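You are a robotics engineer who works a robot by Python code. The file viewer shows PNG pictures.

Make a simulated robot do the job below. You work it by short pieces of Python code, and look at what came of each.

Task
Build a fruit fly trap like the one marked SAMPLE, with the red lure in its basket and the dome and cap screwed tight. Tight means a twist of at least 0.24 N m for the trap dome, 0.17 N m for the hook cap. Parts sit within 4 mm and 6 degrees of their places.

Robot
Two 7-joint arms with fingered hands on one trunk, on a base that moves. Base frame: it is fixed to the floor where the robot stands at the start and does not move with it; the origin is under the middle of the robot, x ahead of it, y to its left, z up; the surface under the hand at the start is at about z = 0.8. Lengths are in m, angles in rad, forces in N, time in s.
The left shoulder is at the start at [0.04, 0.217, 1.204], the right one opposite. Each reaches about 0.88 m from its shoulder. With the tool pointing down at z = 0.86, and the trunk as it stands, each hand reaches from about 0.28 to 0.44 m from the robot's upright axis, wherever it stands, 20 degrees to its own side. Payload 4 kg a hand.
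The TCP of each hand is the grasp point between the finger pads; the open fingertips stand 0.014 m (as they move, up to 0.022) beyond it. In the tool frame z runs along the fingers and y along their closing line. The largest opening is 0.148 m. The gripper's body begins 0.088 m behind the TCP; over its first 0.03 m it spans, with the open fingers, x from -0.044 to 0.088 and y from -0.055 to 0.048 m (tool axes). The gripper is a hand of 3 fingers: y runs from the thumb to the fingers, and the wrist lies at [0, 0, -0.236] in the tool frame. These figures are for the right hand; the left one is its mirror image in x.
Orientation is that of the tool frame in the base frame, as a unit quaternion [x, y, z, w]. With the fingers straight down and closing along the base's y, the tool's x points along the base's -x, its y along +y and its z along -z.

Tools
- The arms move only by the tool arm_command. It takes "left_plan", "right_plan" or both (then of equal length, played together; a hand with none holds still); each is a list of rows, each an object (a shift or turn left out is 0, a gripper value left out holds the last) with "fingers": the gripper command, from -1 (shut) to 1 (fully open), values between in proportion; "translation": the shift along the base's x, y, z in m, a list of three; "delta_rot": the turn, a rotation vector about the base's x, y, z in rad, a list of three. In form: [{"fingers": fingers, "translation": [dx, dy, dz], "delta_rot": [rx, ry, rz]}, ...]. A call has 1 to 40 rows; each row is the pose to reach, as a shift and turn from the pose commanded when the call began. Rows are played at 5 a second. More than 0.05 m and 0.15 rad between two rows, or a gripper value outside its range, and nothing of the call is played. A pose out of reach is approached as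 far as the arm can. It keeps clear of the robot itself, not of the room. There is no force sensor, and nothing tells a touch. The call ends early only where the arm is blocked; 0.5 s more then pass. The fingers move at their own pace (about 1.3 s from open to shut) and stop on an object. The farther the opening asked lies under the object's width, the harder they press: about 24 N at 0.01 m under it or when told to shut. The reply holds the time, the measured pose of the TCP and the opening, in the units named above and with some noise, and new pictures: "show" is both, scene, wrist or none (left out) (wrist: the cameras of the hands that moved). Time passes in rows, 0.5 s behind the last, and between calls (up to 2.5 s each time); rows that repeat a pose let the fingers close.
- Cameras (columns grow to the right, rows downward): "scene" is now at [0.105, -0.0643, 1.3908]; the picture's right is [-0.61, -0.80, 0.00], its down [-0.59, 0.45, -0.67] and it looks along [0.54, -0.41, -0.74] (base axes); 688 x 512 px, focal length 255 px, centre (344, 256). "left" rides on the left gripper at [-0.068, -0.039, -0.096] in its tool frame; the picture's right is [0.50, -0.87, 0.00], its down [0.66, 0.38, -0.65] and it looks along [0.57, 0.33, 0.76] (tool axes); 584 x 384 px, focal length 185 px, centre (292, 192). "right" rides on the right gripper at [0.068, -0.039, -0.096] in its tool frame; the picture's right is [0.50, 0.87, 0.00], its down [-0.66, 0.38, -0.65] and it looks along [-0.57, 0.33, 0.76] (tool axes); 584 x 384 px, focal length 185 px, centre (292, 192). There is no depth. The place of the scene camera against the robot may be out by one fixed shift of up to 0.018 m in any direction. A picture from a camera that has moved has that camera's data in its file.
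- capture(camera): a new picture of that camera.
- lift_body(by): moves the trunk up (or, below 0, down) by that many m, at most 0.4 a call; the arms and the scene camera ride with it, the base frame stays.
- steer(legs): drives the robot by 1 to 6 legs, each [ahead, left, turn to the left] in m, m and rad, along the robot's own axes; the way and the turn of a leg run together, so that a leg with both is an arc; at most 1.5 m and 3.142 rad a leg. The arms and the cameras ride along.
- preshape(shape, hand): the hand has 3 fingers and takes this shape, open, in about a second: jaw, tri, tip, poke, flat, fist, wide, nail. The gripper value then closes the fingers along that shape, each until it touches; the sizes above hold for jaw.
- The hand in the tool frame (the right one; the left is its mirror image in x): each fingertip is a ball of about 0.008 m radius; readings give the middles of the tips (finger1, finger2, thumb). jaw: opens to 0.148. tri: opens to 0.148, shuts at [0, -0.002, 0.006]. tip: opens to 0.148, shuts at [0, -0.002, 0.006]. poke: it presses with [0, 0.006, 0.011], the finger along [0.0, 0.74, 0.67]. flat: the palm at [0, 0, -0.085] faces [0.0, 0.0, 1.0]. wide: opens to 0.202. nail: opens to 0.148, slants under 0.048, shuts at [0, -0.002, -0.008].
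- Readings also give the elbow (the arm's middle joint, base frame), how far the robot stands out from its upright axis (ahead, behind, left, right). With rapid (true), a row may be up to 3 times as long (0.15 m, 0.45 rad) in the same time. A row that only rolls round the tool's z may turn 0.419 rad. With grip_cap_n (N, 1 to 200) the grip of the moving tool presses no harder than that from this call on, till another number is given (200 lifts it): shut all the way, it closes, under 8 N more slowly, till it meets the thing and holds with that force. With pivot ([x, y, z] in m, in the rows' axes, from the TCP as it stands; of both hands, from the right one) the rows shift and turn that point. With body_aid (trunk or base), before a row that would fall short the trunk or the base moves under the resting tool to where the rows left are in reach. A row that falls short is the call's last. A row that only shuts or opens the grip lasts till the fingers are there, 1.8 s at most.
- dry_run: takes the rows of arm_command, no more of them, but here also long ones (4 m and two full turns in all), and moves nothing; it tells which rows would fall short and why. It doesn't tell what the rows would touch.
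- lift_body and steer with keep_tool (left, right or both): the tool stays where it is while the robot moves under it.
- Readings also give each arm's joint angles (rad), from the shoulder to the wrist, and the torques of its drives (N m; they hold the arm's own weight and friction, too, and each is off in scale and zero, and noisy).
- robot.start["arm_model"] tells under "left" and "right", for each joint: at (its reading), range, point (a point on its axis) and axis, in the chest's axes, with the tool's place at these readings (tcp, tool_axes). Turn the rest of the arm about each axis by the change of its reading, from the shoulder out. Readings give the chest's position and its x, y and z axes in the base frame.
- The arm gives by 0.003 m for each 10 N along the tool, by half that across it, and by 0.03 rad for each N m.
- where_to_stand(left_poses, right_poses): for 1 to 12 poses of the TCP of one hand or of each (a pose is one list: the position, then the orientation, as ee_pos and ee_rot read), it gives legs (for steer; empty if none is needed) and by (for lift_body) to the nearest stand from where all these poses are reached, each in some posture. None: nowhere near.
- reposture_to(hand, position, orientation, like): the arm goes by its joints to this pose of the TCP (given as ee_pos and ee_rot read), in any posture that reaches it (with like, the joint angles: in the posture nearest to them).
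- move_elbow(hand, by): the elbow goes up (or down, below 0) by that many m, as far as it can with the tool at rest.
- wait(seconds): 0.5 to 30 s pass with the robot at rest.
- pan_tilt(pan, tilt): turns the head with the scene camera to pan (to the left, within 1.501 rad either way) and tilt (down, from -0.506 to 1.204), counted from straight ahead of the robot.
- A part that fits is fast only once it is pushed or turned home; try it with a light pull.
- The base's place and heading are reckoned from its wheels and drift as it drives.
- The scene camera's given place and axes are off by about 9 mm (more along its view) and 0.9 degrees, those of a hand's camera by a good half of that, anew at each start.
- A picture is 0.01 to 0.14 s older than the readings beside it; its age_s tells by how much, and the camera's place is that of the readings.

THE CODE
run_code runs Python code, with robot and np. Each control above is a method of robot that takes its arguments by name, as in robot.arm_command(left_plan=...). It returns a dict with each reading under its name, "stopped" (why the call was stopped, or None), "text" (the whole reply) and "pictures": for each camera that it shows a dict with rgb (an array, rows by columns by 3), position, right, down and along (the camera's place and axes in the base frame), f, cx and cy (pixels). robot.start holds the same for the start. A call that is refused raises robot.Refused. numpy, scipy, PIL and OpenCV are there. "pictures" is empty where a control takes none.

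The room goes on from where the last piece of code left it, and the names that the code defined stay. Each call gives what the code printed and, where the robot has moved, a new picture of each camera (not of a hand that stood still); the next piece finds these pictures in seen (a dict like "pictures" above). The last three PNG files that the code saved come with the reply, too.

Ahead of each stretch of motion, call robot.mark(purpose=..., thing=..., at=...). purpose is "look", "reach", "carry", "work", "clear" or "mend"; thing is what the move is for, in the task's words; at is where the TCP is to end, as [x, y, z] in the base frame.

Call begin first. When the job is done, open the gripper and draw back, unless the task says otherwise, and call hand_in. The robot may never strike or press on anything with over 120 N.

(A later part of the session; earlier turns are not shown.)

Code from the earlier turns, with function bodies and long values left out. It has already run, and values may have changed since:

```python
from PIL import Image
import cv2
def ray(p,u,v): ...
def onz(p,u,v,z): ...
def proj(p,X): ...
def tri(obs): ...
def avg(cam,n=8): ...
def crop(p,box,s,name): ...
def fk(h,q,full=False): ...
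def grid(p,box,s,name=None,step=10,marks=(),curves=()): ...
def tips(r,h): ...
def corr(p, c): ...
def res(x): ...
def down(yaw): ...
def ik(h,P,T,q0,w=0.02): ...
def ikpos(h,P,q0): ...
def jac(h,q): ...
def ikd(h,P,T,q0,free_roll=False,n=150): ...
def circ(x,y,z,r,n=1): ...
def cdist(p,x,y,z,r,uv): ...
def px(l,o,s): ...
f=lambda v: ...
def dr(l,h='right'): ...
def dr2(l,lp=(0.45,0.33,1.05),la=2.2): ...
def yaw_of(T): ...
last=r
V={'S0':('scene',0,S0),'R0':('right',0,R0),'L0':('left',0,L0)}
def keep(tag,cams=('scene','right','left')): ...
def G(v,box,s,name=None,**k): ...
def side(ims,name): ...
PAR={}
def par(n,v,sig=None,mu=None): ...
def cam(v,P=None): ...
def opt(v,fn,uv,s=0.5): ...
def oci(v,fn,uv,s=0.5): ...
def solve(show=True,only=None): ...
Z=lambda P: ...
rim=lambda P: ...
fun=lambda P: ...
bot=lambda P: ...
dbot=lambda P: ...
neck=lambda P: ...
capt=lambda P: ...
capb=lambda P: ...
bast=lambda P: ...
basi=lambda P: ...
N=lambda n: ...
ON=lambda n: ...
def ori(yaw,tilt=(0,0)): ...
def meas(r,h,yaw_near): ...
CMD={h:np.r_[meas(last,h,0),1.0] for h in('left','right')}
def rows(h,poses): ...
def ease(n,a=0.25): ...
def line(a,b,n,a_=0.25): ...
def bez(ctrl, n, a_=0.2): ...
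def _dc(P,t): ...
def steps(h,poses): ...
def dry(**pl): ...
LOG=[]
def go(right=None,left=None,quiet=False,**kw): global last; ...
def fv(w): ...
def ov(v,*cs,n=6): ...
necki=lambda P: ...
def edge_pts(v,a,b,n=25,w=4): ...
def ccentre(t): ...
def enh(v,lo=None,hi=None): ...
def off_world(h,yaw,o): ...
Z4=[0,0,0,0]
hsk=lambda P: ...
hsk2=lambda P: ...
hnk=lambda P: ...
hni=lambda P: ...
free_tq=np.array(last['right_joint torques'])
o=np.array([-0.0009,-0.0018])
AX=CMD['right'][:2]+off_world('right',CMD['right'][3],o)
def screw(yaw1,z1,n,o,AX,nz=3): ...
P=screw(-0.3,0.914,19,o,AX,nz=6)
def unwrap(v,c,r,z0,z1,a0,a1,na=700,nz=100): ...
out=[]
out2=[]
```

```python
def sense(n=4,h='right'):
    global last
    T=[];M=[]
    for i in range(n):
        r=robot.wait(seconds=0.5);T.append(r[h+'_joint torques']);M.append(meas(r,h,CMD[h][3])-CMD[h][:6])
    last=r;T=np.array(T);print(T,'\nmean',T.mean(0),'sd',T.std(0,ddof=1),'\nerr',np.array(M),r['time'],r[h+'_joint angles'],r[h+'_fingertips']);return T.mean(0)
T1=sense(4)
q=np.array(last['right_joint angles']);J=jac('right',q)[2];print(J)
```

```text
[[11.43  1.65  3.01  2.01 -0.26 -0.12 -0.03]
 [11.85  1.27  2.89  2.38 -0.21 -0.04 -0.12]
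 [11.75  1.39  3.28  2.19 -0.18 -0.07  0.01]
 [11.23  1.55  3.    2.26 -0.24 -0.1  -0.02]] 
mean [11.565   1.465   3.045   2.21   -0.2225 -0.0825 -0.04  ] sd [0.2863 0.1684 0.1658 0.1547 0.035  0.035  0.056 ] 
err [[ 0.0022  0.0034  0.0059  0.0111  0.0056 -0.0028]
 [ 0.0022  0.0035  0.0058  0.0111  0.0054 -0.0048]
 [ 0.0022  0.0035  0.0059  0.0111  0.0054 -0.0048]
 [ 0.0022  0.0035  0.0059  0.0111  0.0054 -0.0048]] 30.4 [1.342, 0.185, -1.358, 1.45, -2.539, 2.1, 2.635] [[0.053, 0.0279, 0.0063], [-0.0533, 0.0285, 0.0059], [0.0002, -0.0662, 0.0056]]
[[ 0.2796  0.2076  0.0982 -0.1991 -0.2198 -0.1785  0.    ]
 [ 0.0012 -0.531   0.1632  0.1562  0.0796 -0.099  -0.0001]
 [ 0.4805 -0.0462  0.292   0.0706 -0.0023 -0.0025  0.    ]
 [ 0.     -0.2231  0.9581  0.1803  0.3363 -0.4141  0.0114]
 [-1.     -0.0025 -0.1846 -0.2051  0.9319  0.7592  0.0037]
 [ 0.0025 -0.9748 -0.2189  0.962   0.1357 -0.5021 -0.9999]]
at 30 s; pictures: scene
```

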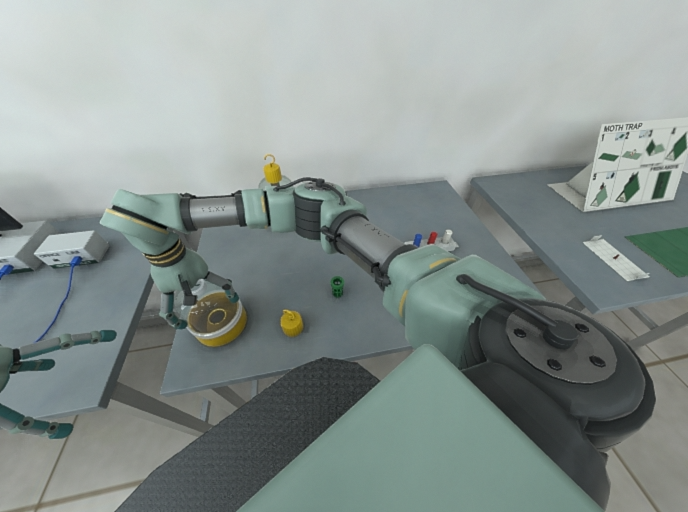

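```python
c=CMD['right'].copy();c[6]=-1.0
e=c.copy();e[2]=0.904
P=line(c,e,4)
for y in(-0.38,-0.48,-0.58,-0.62):
    p=e.copy();p[3]=y;p[:2]=AX-off_world('right',y,o);P.append(p)
r=go(right=P)
T2=sense(2)
keep(8)
side([G(v,(250,140,335,225),8,curves=ov(v,(*PAR['base'],Z(PAR)+0.0525,0.0637),n=10)) for v in('L7','L8')],'a.png')
```

```text
right t 32.3 pose [ 0.6114 -0.0755  0.9171 -0.603   0.0045 -0.0056] err [ 0.003   0.0026  0.0131  0.017   0.0045 -0.0056] w 0.1054 
 q [1.311, 0.175, -1.314, 1.436, -2.611, 2.149, 2.901] 
 tq [4.18, 1.09, -0.59, 1.97, 0.12, -0.11, 0.13] 
 tips [[0.0529, 0.0257, 0.0062], [-0.0516, 0.0307, 0.0063], [0.0002, -0.0662, 0.0056]] elbow [0.5518, -0.3511, 1.1177]
[[ 4.26  0.69 -0.96  2.16  0.25 -0.12  0.13]
 [ 4.29  0.94 -0.94  1.55  0.35 -0.17  0.13]] 
mean [ 4.275  0.815 -0.95   1.855  0.3   -0.145  0.13 ] sd [0.0212 0.1768 0.0141 0.4313 0.0707 0.0354 0.    ] 
err [[ 0.003   0.0026  0.0131  0.0151  0.0045 -0.0056]
 [ 0.003   0.0026  0.0131  0.0151  0.0045 -0.0056]] 33.3 [1.311, 0.175, -1.312, 1.435, -2.611, 2.15, 2.901] [[0.0529, 0.0257, 0.0062], [-0.0516, 0.0307, 0.0063], [0.0002, -0.0662, 0.0056]]
at 33 s; pictures: scene, right, a.png
```

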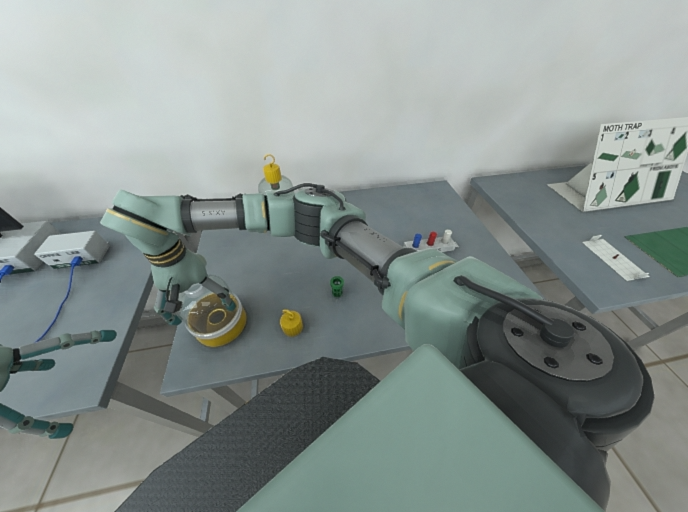

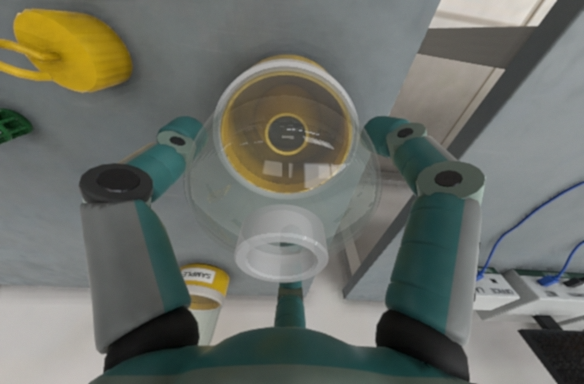

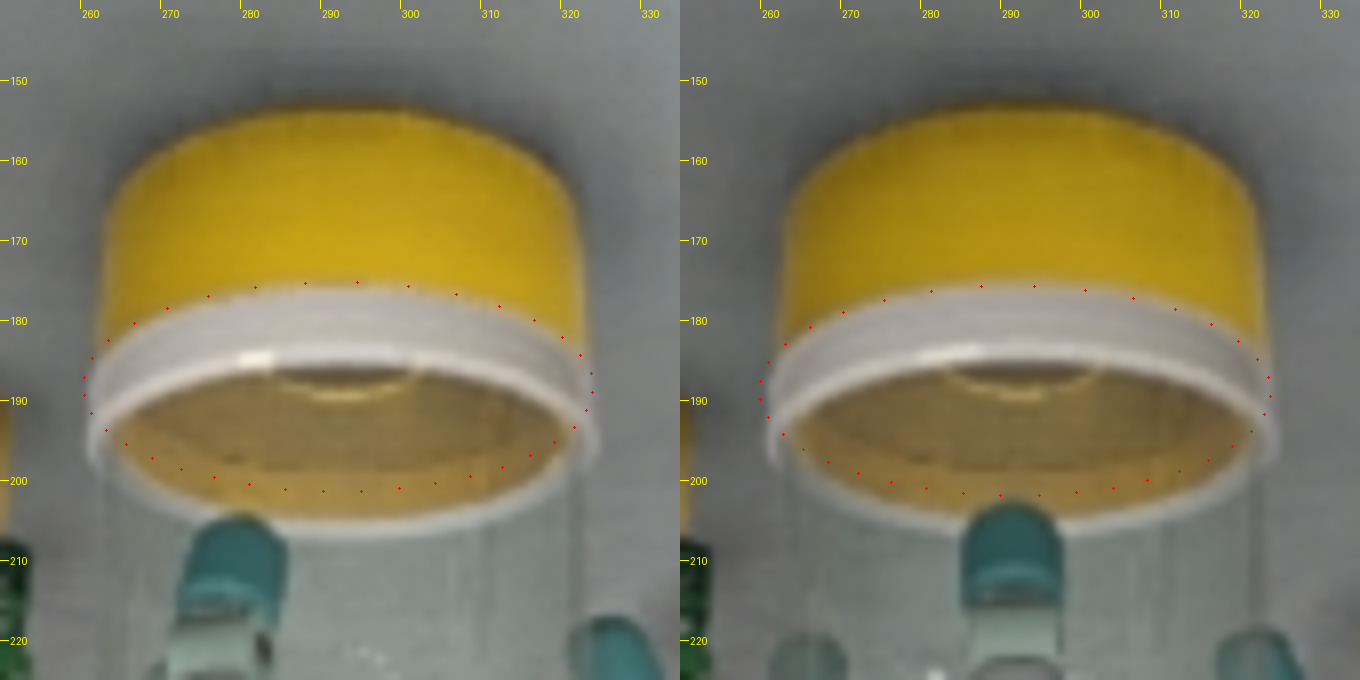

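```python
robot.mark(purpose="work",thing="trap dome",at=[float(AX[0]),float(AX[1]),0.921])
c=CMD['right'].copy();e=c.copy();e[2]=0.920;e[:2]=[0.6095,-0.0780];e[3]=-0.60
P=line(c,e,3)
p=e.copy();p[6]=fv(0.138);P+=[p]
for y in(-0.45,-0.1,0.3,0.7,1.1,1.5,1.9,2.2,2.35):
    q=p.copy();q[3]=y;P.append(q)
r=go(right=P)
T3=sense(2)
keep(9)
```

```text
right t 37.4 pose [ 0.6112 -0.0764  0.919   2.3486 -0.0008 -0.0018] err [ 0.0017  0.0016 -0.001  -0.0014 -0.0008 -0.0018] w 0.1377 
 q [1.573, 0.188, -1.721, 1.447, -2.077, 1.705, 0.229] 
 tq [15.44, 1.5, 6.16, 2.56, -0.15, -0.31, -0.15] 
 tips [[0.0672, 0.0384, 0.0063], [-0.0671, 0.0392, 0.0059], [-0.0002, -0.0771, 0.004]] elbow [0.5616, -0.3518, 1.2009]
[[16.36  1.01  6.34  2.63 -0.19 -0.27 -0.14]
 [15.83  1.01  5.8   2.01 -0.19 -0.31 -0.15]] 
mean [16.095  1.01   6.07   2.32  -0.19  -0.29  -0.145] sd [0.3748 0.     0.3818 0.4384 0.     0.0283 0.0071] 
err [[ 0.0022  0.0023  0.0004 -0.0014 -0.0026 -0.0011]
 [ 0.0022  0.0024  0.0005 -0.0014 -0.0015 -0.0037]] 38.4 [1.574, 0.187, -1.721, 1.442, -2.075, 1.709, 0.225] [[0.0672, 0.0384, 0.0063], [-0.0671, 0.0392, 0.0059], [-0.0002, -0.0771, 0.004]]
at 38 s; pictures: scene, right
```

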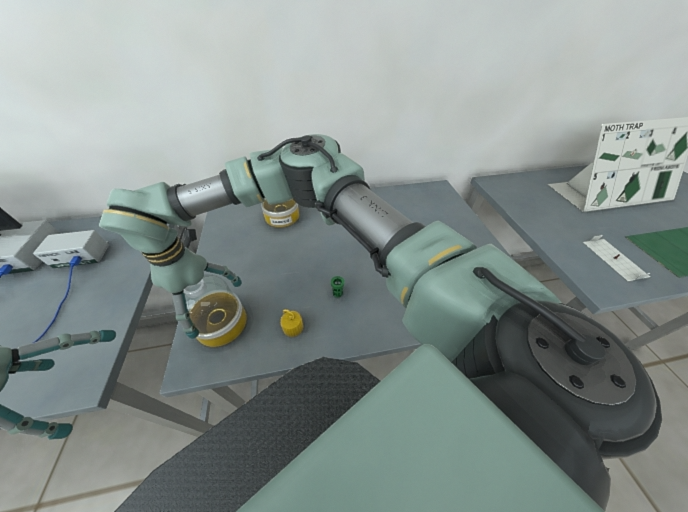

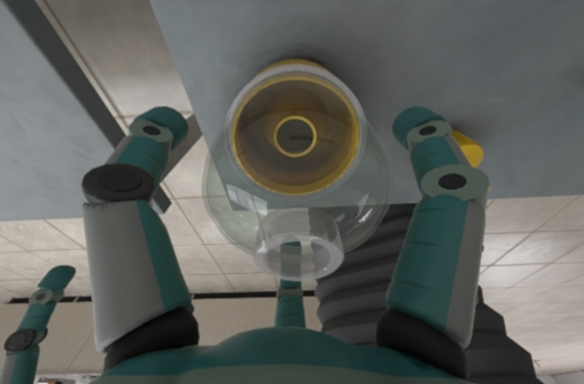

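```python
def vprof(v,c,r,az,daz,z0,z1):
    u=unwrap(v,c,r,z0,z1,az-daz,az+daz,60,int(round((z1-z0)/0.0002))+1);return np.linspace(z1,z0,len(u)),u.mean(1)
def edges(z,s,lo,hi,sign):
    g=np.gradient(cv2.GaussianBlur(s[:,None],(1,0),0,sigmaY=3)[:,0],z)*sign;m=(z>lo)&(z<hi);g=np.where(m,g,0);k=g>0.5*g.max();return (z[k]*g[k]).sum()/g[k].sum()
import matplotlib
```

```text
Traceback (most recent call last):
  File "code33", line 6, in <module>
    import matplotlib
ModuleNotFoundError: No module named 'matplotlib'
at 38 s; pictures: none, as the robot has not moved
```

```python
def gap(v,c,daz=0.5):
    p=cam(v);az=np.arctan2(p['position'][1]-c[1],p['position'][0]-c[0])
    z,u=vprof(v,c,0.0637,az,daz,0.835,0.885);yb=(u[:,0]+u[:,1])/2-u[:,2]
    zs=edges(z,yb,0.842,0.864,-1);zt=edges(z,yb,0.858,0.880,1)
    z,u=vprof(v,c,0.0603,az,daz,0.785,0.815);yb=(u[:,0]+u[:,1])/2-u[:,2];zb=edges(z,yb,0.788,0.812,1)
    z,u=vprof(v,c,0.0563,az+np.pi,daz,0.845,0.885);yb=(u[:,0]+u[:,1])/2-u[:,2];zr=edges(z,yb,0.850,0.875,-1)
    return np.round(np.array([zs-zb,zt-zb,zr-zb,zs-zr,zb])*1000,1)
for v in('L5','L6','L7','L8','L9','S5','S6','S7','S8','S9'):print(v,gap(v,(0.609,-0.0785)),' sample',gap(v,PAR['shook'][:2]))
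for v in('S0','S1','S2','R0','R1'):print(v,'sample',gap(v,PAR['shook'][:2]))
G('R9',(205,45,395,290),5,'a.png',curves=ov('R9',(0.609,-0.0785,0.8512,0.0637),(0.609,-0.0785,0.8512+0.1182,0.021),(0.609,-0.0785,0.8612,0.0563),(0.609,-0.0785,0.8397,0.0202)))
```

```text
L5 [ 50.1  70.8  58.4  -8.3 804.7]  sample [ 48.7  67.4  59.1 -10.4 802.6]
L6 [ 48.2  69.7  58.8 -10.6 803.5]  sample [ 49.   67.8  59.7 -10.6 802.2]
L7 [ 46.8  67.9  58.  -11.1 805.2]  sample [ 49.1  67.3  59.5 -10.4 802.3]
L8 [ 46.9  67.9  56.8  -9.8 803.6]  sample [ 49.1  67.2  59.2 -10.1 799.7]
L9 [ 46.7  67.8  57.7 -11.1 803.7]  sample [ 49.   68.   59.5 -10.5 800.3]
S5 [ 49.3  74.3  59.2  -9.9 803.3]  sample [ 52.6  69.4  63.7 -11.1 798.9]
code33:5: RuntimeWarning: invalid value encountered in scalar divide
  g=np.gradient(cv2.GaussianBlur(s[:,None],(1,0),0,sigmaY=3)[:,0],z)*sign;m=(z>lo)&(z<hi);g=np.where(m,g,0);k=g>0.5*g.max();return (z[k]*g[k]).sum()/g[k].sum()
S6 [ 47.4  70.3  58.7 -11.3 805.5]  sample [ 60.4  78.1   nan   nan 789.9]
S7 [ 46.3  70.3  59.1 -12.8 803.5]  sample [ 42.9  53.1  50.5  -7.6 809.8]
S8 [ 46.2  69.7  60.1 -13.9 802.3]  sample [ 43.5  51.9  41.5   2.  811.6]
S9 [ 46.2  69.9  59.5 -13.3 802.7]  sample [ 52.2  73.4  64.5 -12.3 798.7]
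S0 sample [ 52.4  74.2  60.7  -8.2 799. ]
S1 sample [ 52.6  72.6  61.1  -8.5 798.9]
S2 sample [ 52.4  71.7  60.4  -8.  799. ]
R0 sample [ 49.2  71.   58.7  -9.5 800.9]
R1 sample [ 45.6  70.5  57.  -11.4 803. ]
at 38 s; pictures: a.png
```

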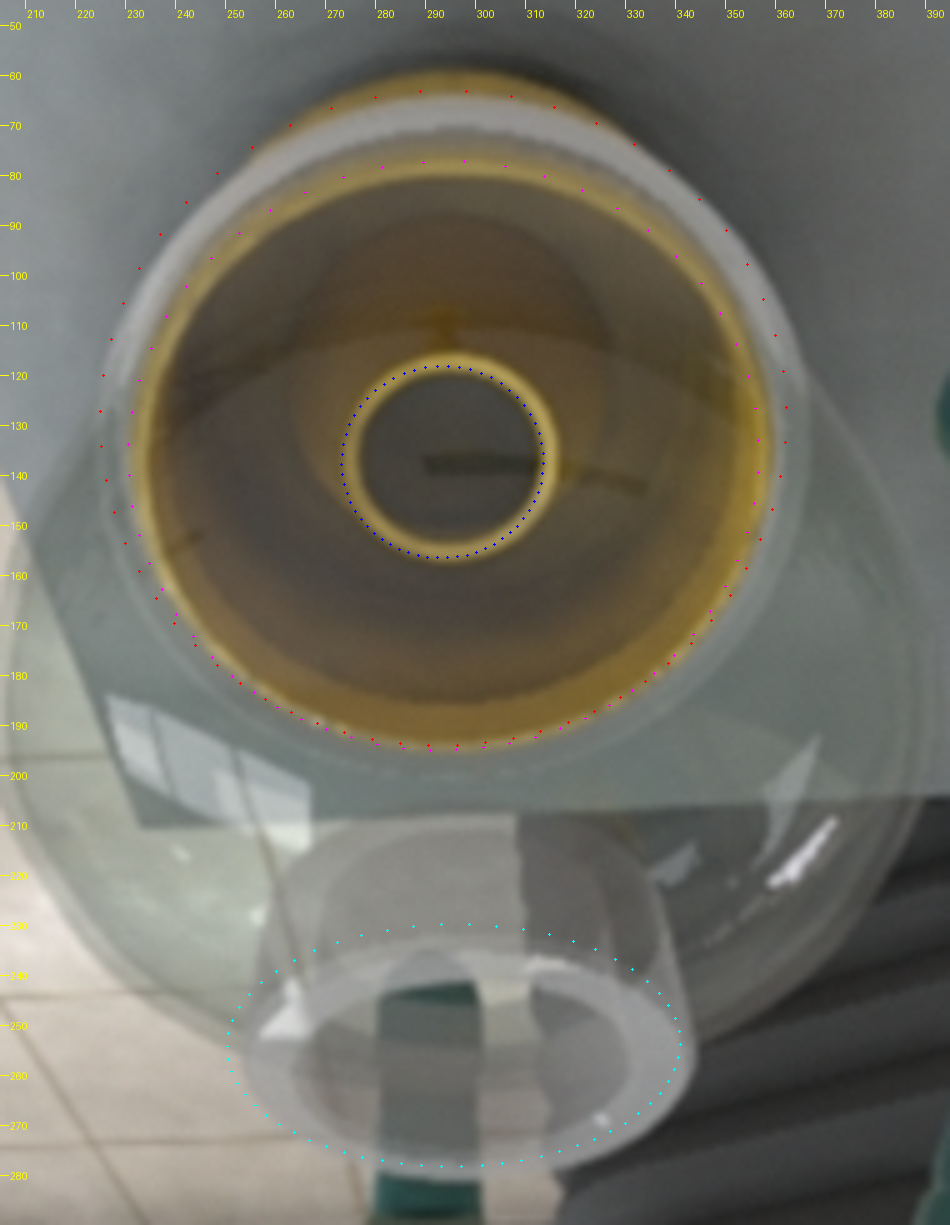

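```python
def sync(h='right'): CMD[h][:3]=last[h+'_ee_pos']
sync();AX=np.array([0.609,-0.0795]);o=np.array([0,0.])
c=CMD['right'].copy();e=c.copy();e[:2]=AX;e[2]=0.921
g=e.copy();g[6]=-1
r=go(right=[e,e,g],quiet=True)
print(ccentre(last['right_fingertips']),ccentre(tips(last,'right')),last['right_gripper_width'],last['right_ee_pos'],last['right_joint torques'])
o=ccentre(last['right_fingertips'])[0];AX=CMD['right'][:2]+off_world('right',CMD['right'][3],o)
e=CMD['right'].copy();e[2]=0.900
P=line(CMD['right'],e,5)
for s in ease(12,0.15):
    p=e.copy();p[3]=2.35-1.55*s;p[:2]=AX-off_world('right',p[3],o);P.append(p)
print(steps('right',P))
r=go(right=P)
T4=sense(2)
keep(10)
for v in('L10','S10'):print(v,gap(v,(0.609,-0.0785)))
```

```text
(array([-0.0006, -0.0016]), np.float64(0.06241241165675563)) (array([ 0.6081, -0.0805]), np.float64(0.06241282906932054)) 0.1074 [0.6073, -0.082, 0.9205] [15.52, 1.75, 5.91, 2.21, -0.16, -0.01, -0.23]
(np.float64(0.0048837209302325935), 0.140201005025126)
right t 45.5 pose [ 0.6098 -0.0783  0.9116  0.8163  0.005  -0.0065] err [ 0.0016 -0.001   0.0116  0.0163  0.005  -0.0065] w 0.1046 
 q [1.443, 0.202, -1.545, 1.452, -2.304, 1.881, 1.67] 
 tq [4.85, 2.0, -0.36, 1.85, 0.41, 0.17, 0.11] 
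 tips [[0.0563, 0.0266, 0.0054], [-0.0499, 0.0339, 0.0051], [0.0008, -0.064, 0.005]] elbow [0.558, -0.3545, 1.1553]
[[ 5.07  0.73 -0.6   1.96  0.63  0.31  0.14]
 [ 4.85  1.26 -0.48  2.02  0.55  0.39  0.13]] 
mean [ 4.96   0.995 -0.54   1.99   0.59   0.35   0.135] sd [0.1556 0.3748 0.0849 0.0424 0.0566 0.0566 0.0071] 
err [[ 0.0016 -0.001   0.0116  0.0163  0.0032 -0.0073]
 [ 0.0016 -0.001   0.0116  0.019   0.0032 -0.0073]] 46.5 [1.443, 0.201, -1.545, 1.452, -2.304, 1.881, 1.672] [[0.0563, 0.0266, 0.0054], [-0.0499, 0.0339, 0.0051], [0.0008, -0.064, 0.005]]
L10 [ 46.7  67.8  57.4 -10.7 804.8]
S10 [ 45.9  69.6  59.5 -13.6 802.2]
at 46 s; pictures: scene, right
```

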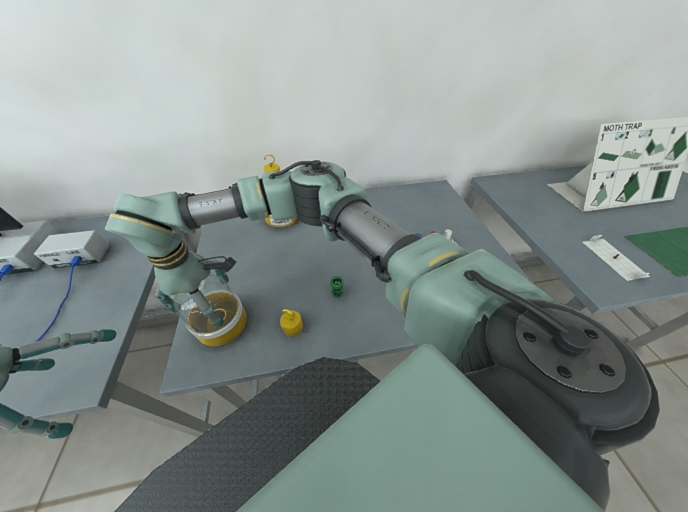

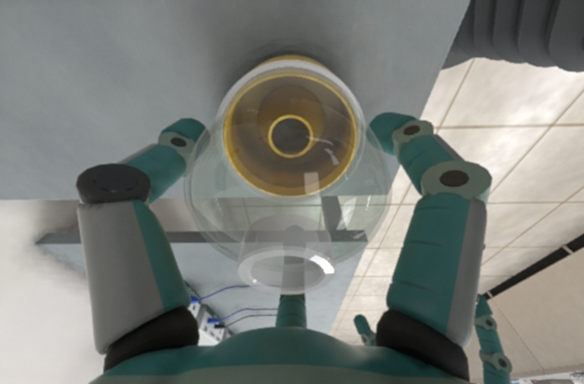

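```python
c=CMD['right'].copy();a=c.copy();a[2]=0.907;a[6]=fv(0.118);a[3]=0.81
e=a.copy();e[2]=0.884
P=[np.r_[a[:6],-1],a]+line(a,e,5)
r=go(right=P)
keep(11)
G('L11',(235,140,350,300),6,'a.png')
```

```text
right t 49.2 pose [ 0.607  -0.0812  0.8869  0.81   -0.0034  0.0029] err [-0.0012 -0.0039  0.0029  0.     -0.0034  0.0029] w 0.119 
 q [1.384, 0.199, -1.536, 1.438, -2.351, 1.874, 1.67] 
 tq [12.34, 0.75, 3.75, 1.95, 0.01, -0.39, -0.22] 
 tips [[0.0577, 0.0326, 0.006], [-0.0583, 0.0328, 0.0058], [0.0002, -0.0677, 0.0059]] elbow [0.5595, -0.3561, 1.1394]
at 49 s; pictures: scene, right, a.png
```

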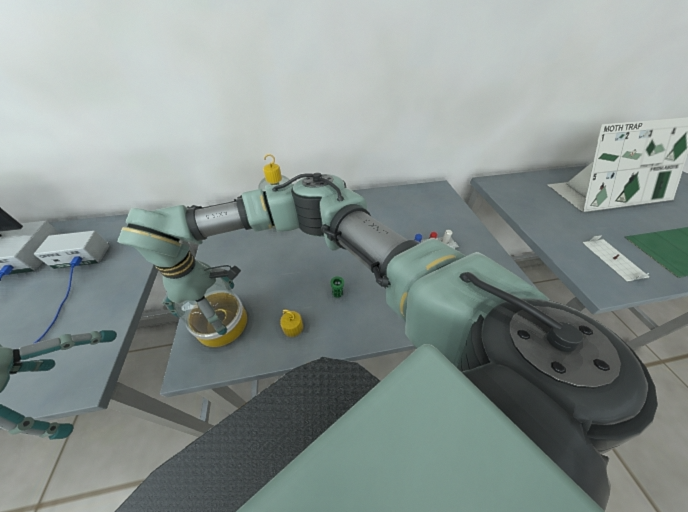

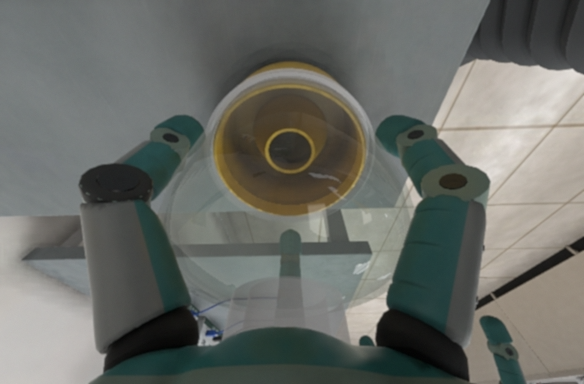

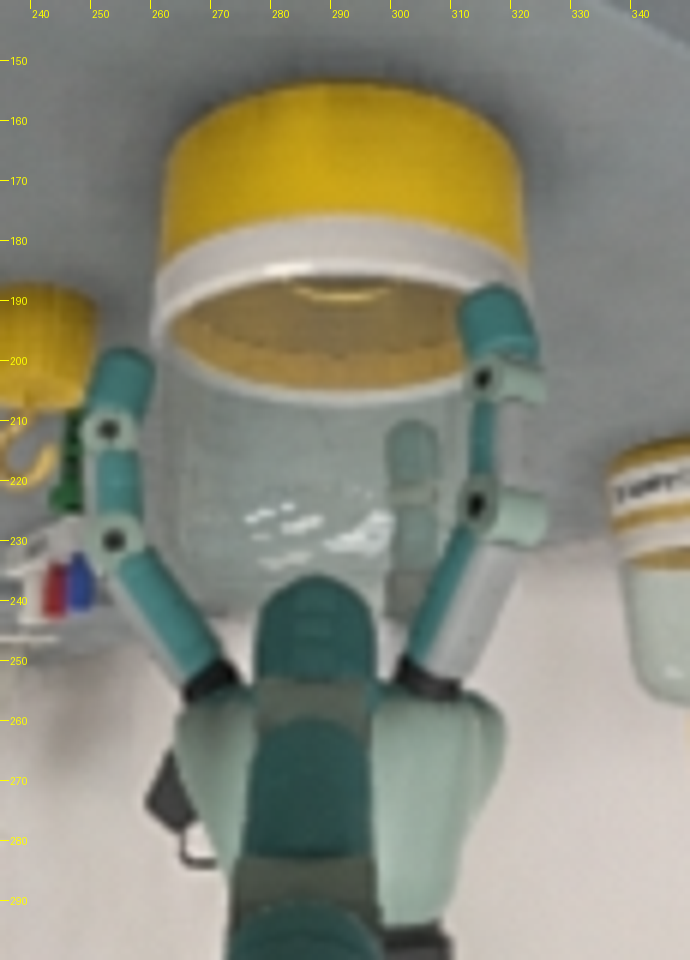

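```python
g=CMD['right'].copy();g[6]=-1;e=g.copy();e[2]=0.864
P=[g]+line(g,e,5)
for s in ease(6,0.2):
    p=e.copy();p[3]=0.81-0.7*s;P.append(p)
print(steps('right',P))
r=go(right=P)
T5=sense(2)
keep(12)
for v in('L12','S12'):print(v,gap(v,(0.609,-0.0785)))
```

```text
(np.float64(0.0046511627906977715), 0.13125000000000012)
right t 52.2 pose [ 0.61   -0.0766  0.8847  0.1341  0.0044 -0.0057] err [ 0.0018  0.0007  0.0207  0.0241  0.0044 -0.0057] w 0.1111 
 q [1.318, 0.185, -1.436, 1.414, -2.48, 1.965, 2.267] 
 tq [-2.69, 3.15, -4.53, 1.03, 0.31, 0.44, 0.4] 
 tips [[0.0574, 0.0294, 0.0056], [-0.0534, 0.0325, 0.006], [0.0008, -0.0644, 0.006]] elbow [0.5528, -0.3549, 1.1158]
[[-2.77  3.49 -5.19  1.16  0.45  0.33  0.41]
 [-2.7   2.72 -4.91  0.91  0.43  0.31  0.38]] 
mean [-2.735  3.105 -5.05   1.035  0.44   0.32   0.395] sd [0.0495 0.5445 0.198  0.1768 0.0141 0.0141 0.0212] 
err [[ 0.0018  0.0007  0.0207  0.0221  0.0044 -0.0057]
 [ 0.0018  0.0007  0.0207  0.0221  0.0044 -0.0057]] 53.2 [1.318, 0.185, -1.436, 1.414, -2.48, 1.965, 2.269] [[0.0574, 0.0294, 0.0056], [-0.0534, 0.0325, 0.006], [0.0008, -0.0644, 0.006]]
L12 [ 47.   68.2  58.4 -11.4 802.8]
S12 [ 45.6  69.3  58.7 -13.1 803.1]
at 53 s; pictures: scene, right
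```

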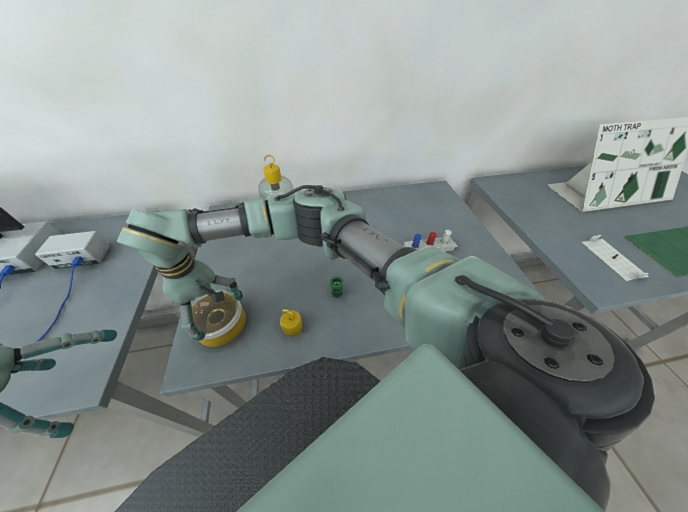

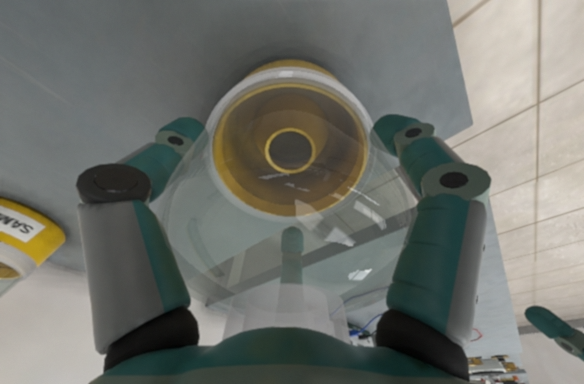

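```python
robot.mark(purpose="clear",thing="trap dome",at=[0.608,-0.08,1.01])
c=CMD['right'].copy();a=c.copy();a[2]=0.885;a[3]=0.13
P=line(c,a,3);b=a.copy();b[6]=fv(0.14);P.append(b)
u=b.copy();u[2]=0.975
P+=line(b,u,4,0.3)
r=go(right=P,quiet=True);print(last['right_ee_pos'],last['right_joint torques'])
robot.mark(purpose="reach",thing="basket",at=[*map(float,PAR['bas']),0.856])
s0=CMD['right'].copy();e=np.r_[PAR['bas'],0.905,1.3,0,0,fv(0.062)]
P=bez([s0,np.r_[s0[:2],1.06,Z4],np.r_[0.595,-0.25,1.03,Z4],np.r_[e[:2],1.0,Z4],e],14)
for p in P:
    if p[1]>-0.2:p[6]=s0[6]
print(np.array(P)[:,:3],steps('right',P))
```

```text
[0.6074, -0.0803, 0.9744] [16.42, 0.69, 5.97, 2.33, 0.06, -0.04, -0.24]
[[ 0.6081 -0.0791  0.9884]
 [ 0.607  -0.093   1.0085]
 [ 0.6048 -0.1215  1.0216]
 [ 0.6024 -0.1527  1.0261]
 [ 0.5999 -0.1842  1.026 ]
 [ 0.5975 -0.2156  1.0229]
 [ 0.5951 -0.2466  1.0173]
 [ 0.5927 -0.2771  1.0093]
 [ 0.5904 -0.3068  0.9987]
 [ 0.5882 -0.3352  0.9848]
 [ 0.5861 -0.3607  0.9663]
 [ 0.5846 -0.3805  0.9419]
 [ 0.5839 -0.3886  0.9185]
 [ 0.5838 -0.3898  0.905 ]] (np.float64(0.03163509986422031), 0.09413793103448286)
at 56 s; pictures: scene, right
```

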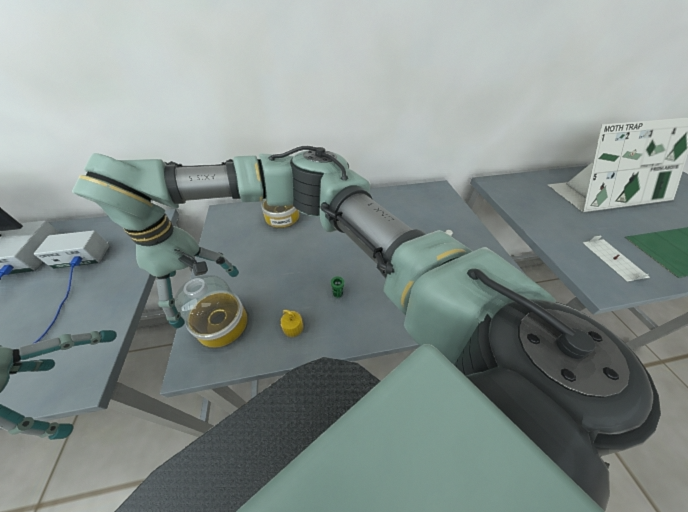

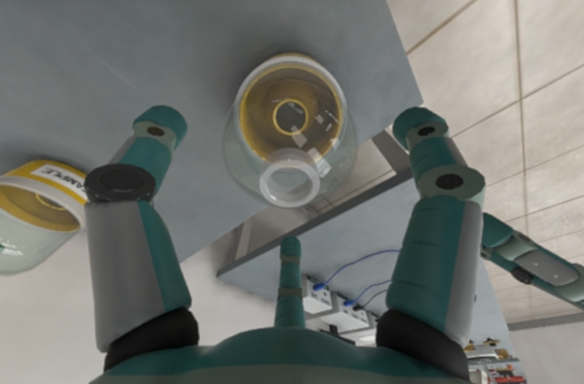

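```python
keep(13)
r=go(right=P)
keep(14)
t0=(0.608,-0.079)
G('R13',(215,45,365,215),7,'a.png',curves=ov('R13',(*t0,0.8512,0.0637),(*t0,0.9694,0.021),(*t0,0.9694,0.016),(*t0,0.8397,0.0202)))
G('R14',(235,85,345,195),10,'b.png',curves=ov('R14',bast,basi,(*PAR['bas'],Z(PAR),0.0135)))
```

```text
right t 60.0 pose [ 0.5841 -0.3917  0.9054  1.2998 -0.0028  0.0004] err [ 0.0003 -0.0019  0.0004 -0.0002 -0.0028  0.0004] w 0.0634 
 q [1.419, 1.061, -1.59, 2.084, -2.267, 1.78, 1.016] 
 tq [10.08, 2.08, 6.06, 2.37, -0.22, -0.28, -0.14] 
 tips [[0.0343, 0.0209, 0.0056], [-0.0336, 0.0189, 0.0062], [0.0003, -0.0386, 0.0055]] elbow [0.4782, -0.6496, 1.1737]
at 60 s; pictures: scene, right, a.png, b.png
```

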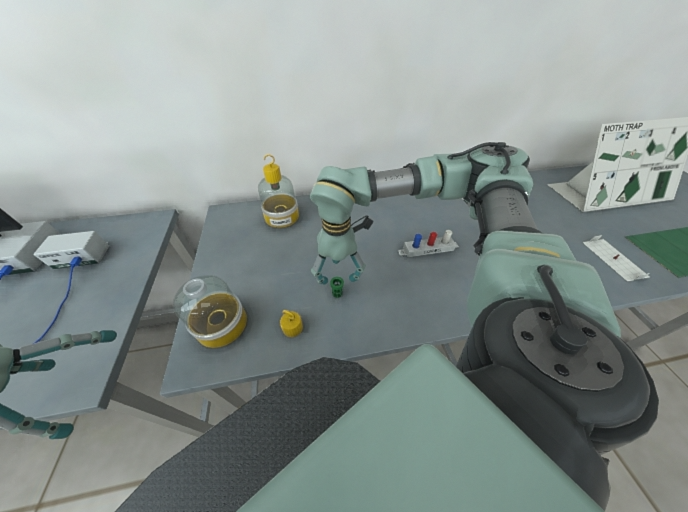

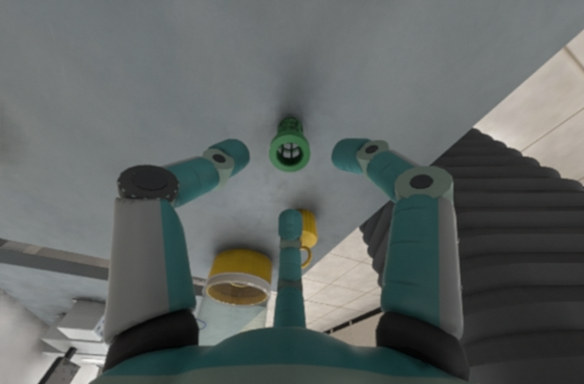

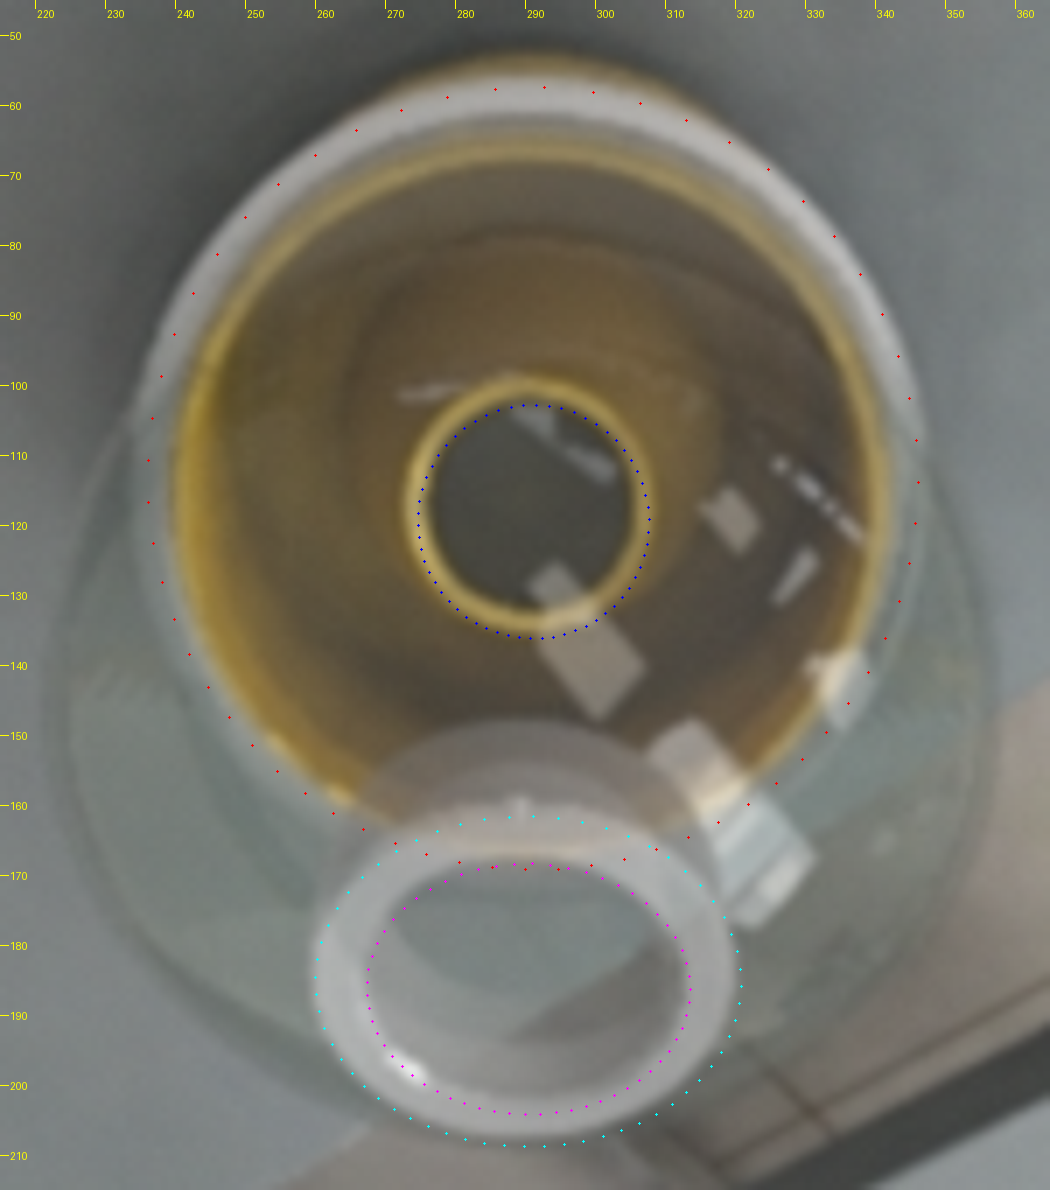

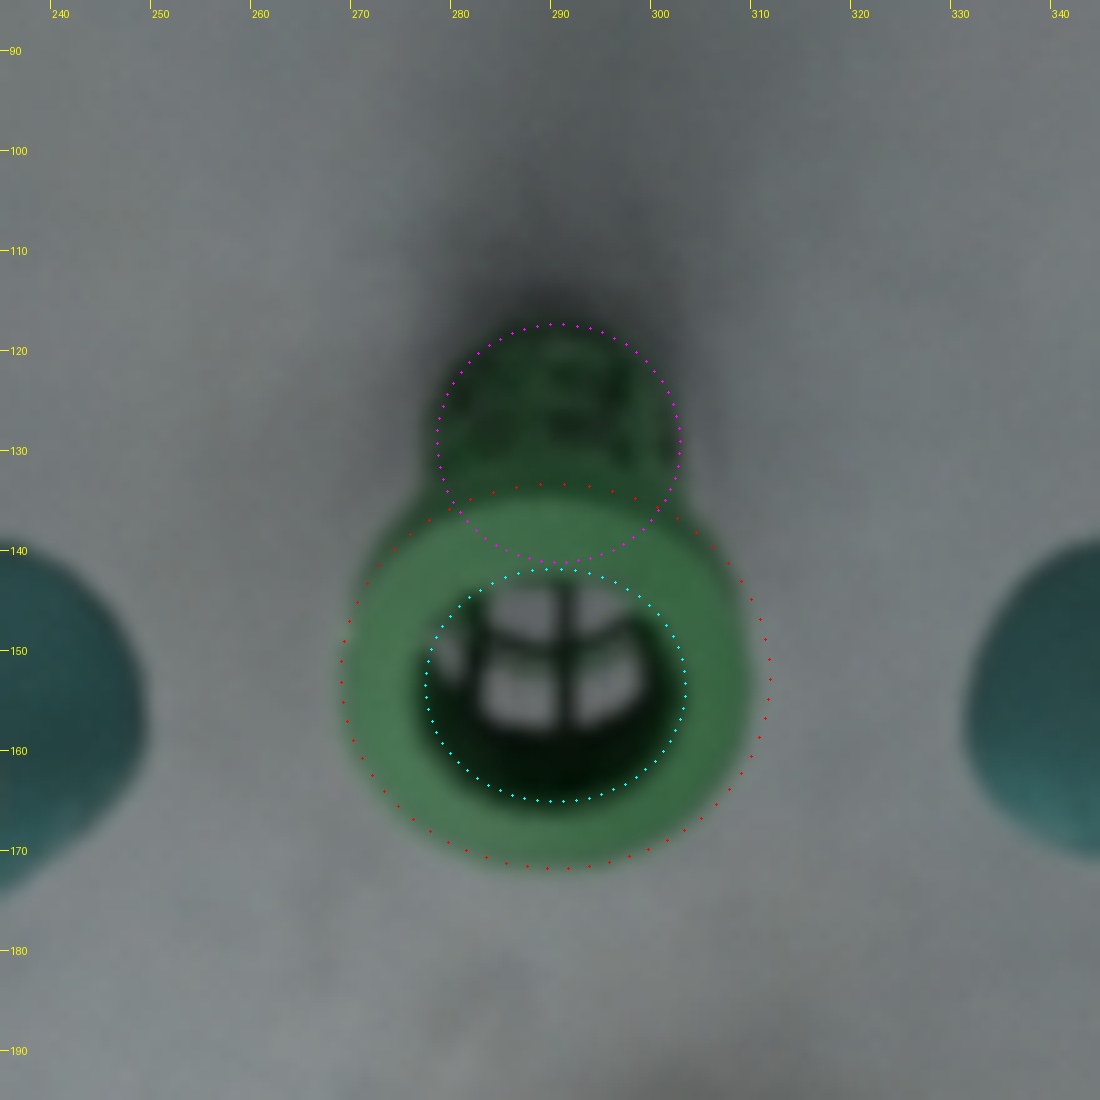

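```python
par('trap',[.607,-.079]);par('skz',0.0523);par('basb',0.0135)
tnk=lambda P:(*P['trap'],Z(P)+P['skz'][0]+P['neck'][0],P['neck'][1]);tni=lambda P:(*P['trap'],Z(P)+P['skz'][0]+P['neck'][0],P['neckin'][0])
tfun=lambda P:(*P['trap'],Z(P)+P['fun'][0],P['fun'][1]);trim=lambda P:(*P['trap'],Z(P)+P['rim'][0],P['rim'][1]);tsk=lambda P:(*P['trap'],Z(P)+P['skz'][0],P['domer'][0])
basb=lambda P:(*P['bas'],Z(P),P['basb'][0])
o13=(215,45)
oci('R13',tnk,px([(311,980),(322,910),(375,845),(450,810),(520,800),(620,815),(700,875),(738,980),(705,1062),(620,1122),(520,1137),(420,1115),(345,1060)],o13,7),.5)
oci('R13',tni,px([(365,975),(392,905),(520,855),(640,890),(686,975),(650,1060),(520,1108)],o13,7),.7)
oci('R13',tfun,px([(417,505),(450,420),(530,387),(610,422),(643,505),(610,590),(530,622),(450,590)],o13,7),.4)
oci('R13',trim,px([(530,148),(380,195),(260,310),(200,440),(690,195),(810,310),(875,470),(850,650),(215,680),(310,780)],o13,7),.8)
o14=(235,85)
oci('R14',bast,px([(338,685),(360,595),(430,522),(545,495),(660,522),(730,595),(753,685),(720,785),(640,852),(545,872),(445,848),(368,780)],o14,10),.4)
oci('R14',basi,px([(418,690),(450,620),(545,583),(640,618),(677,690),(640,780),(545,817),(450,778)],o14,10),.4)
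oci('R14',basb,px([(432,430),(460,365),(550,325),(640,360),(682,430)],o14,10),.7)
solve()
G('S14',(165,265,255,355),11,'a.png',curves=ov('S14',tnk,tni,tsk,tfun))
G('L14',(225,140,340,275),8,'b.png',curves=ov('L14',tnk,tsk,trim,bast,capt,n=10))
G('R14',(195,195,330,330),8,'c.png',curves=ov('R14',tsk,trim,capt,capb))
```

```text
scene [-0.0128  0.0097  0.0058  0.0114 -0.0035 -0.0232] +- [0.0023 0.0023 0.0012 0.0019 0.0016 0.0012]
right [ 0.0028 -0.0002 -0.0026  0.0018 -0.0023 -0.0001] +- [0.0018 0.0015 0.0016 0.0005 0.0009 0.001 ]
left [-0.0075 -0.0026 -0.0059  0.0047 -0.0004  0.0007] +- [0.0022 0.0023 0.0019 0.001  0.0012 0.001 ]
drift [-0.001   0.0044  0.0038] +- [0.0007 0.001  0.0014]
zt [0.7988] +- [0.0011]
base [ 0.6084 -0.0793] +- [0.0004 0.0003]
rim [0.0623 0.0561] +- [0.0005 0.0001]
fun [0.0396 0.0203] +- [0.0007 0.0001]
baser [0.0602] +- [0.0003]
dome [ 0.4236 -0.7849] +- [0.0005 0.0005]
domer [0.0638] +- [0.0003]
neck [0.1182 0.0211] +- [0.0006 0.0001]
cap [ 0.5321 -0.2455] +- [0.0004 0.0004]
capd [0.0422 0.0249] +- [0.0008 0.0002]
bas [ 0.584  -0.3891] +- [0.0004 0.0004]
basd [0.0546 0.0188 0.0116] +- [0.0008 0.0001 0.0001]
red [ 0.6336 -0.7319  0.8649] +- [0.0011 0.001  0.0022]
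blue [ 0.6439 -0.6831  0.8651] +- [0.0011 0.0009 0.0021]
white [ 0.6237 -0.7804  0.8662] +- [0.0013 0.0012 0.0021]
tab [ 0.6515 -0.6427  0.8006] +- [0.0013 0.0008 0.0023]
shook [ 0.9745 -0.3236  0.9999] +- [0.0018 0.001  0.0016]
c1 [0.4908 0.0613] +- [0.0006 0.0006]
c3 [ 0.9465 -1.0466] +- [0.0028 0.0022]
held [ 0.6077 -0.0785  0.8818] +- [0.0004 0.0004 0.0012]
skh [0.0121] +- [0.0008]
neckin [0.016] +- [0.0001]
trap [ 0.6066 -0.0801] +- [0.0006 0.0006]
skz [0.0534] +- [0.0007]
basb [0.0143] +- [0.0004]
cost 196.26099173462669 586
bad [(4, 'R0', array([-1.6, -2.1, -1. , -1.1, -0.9])), (24, 'L0', array([-0.3,  1.1])), (76, 'L2', array([-0.1,  1.4])), (80, 'R4', array([ 1.2, -0.2, -1. , -1.5, -0.2,  0.4,  2.1])), (92, 'R13', array([ 0.3, -1.4, -2.8, -2.1, -0.6, -1.5, -0.5,  0.1,  1.6,  0.4]))]
at 60 s; pictures: a.png, b.png, c.png
```

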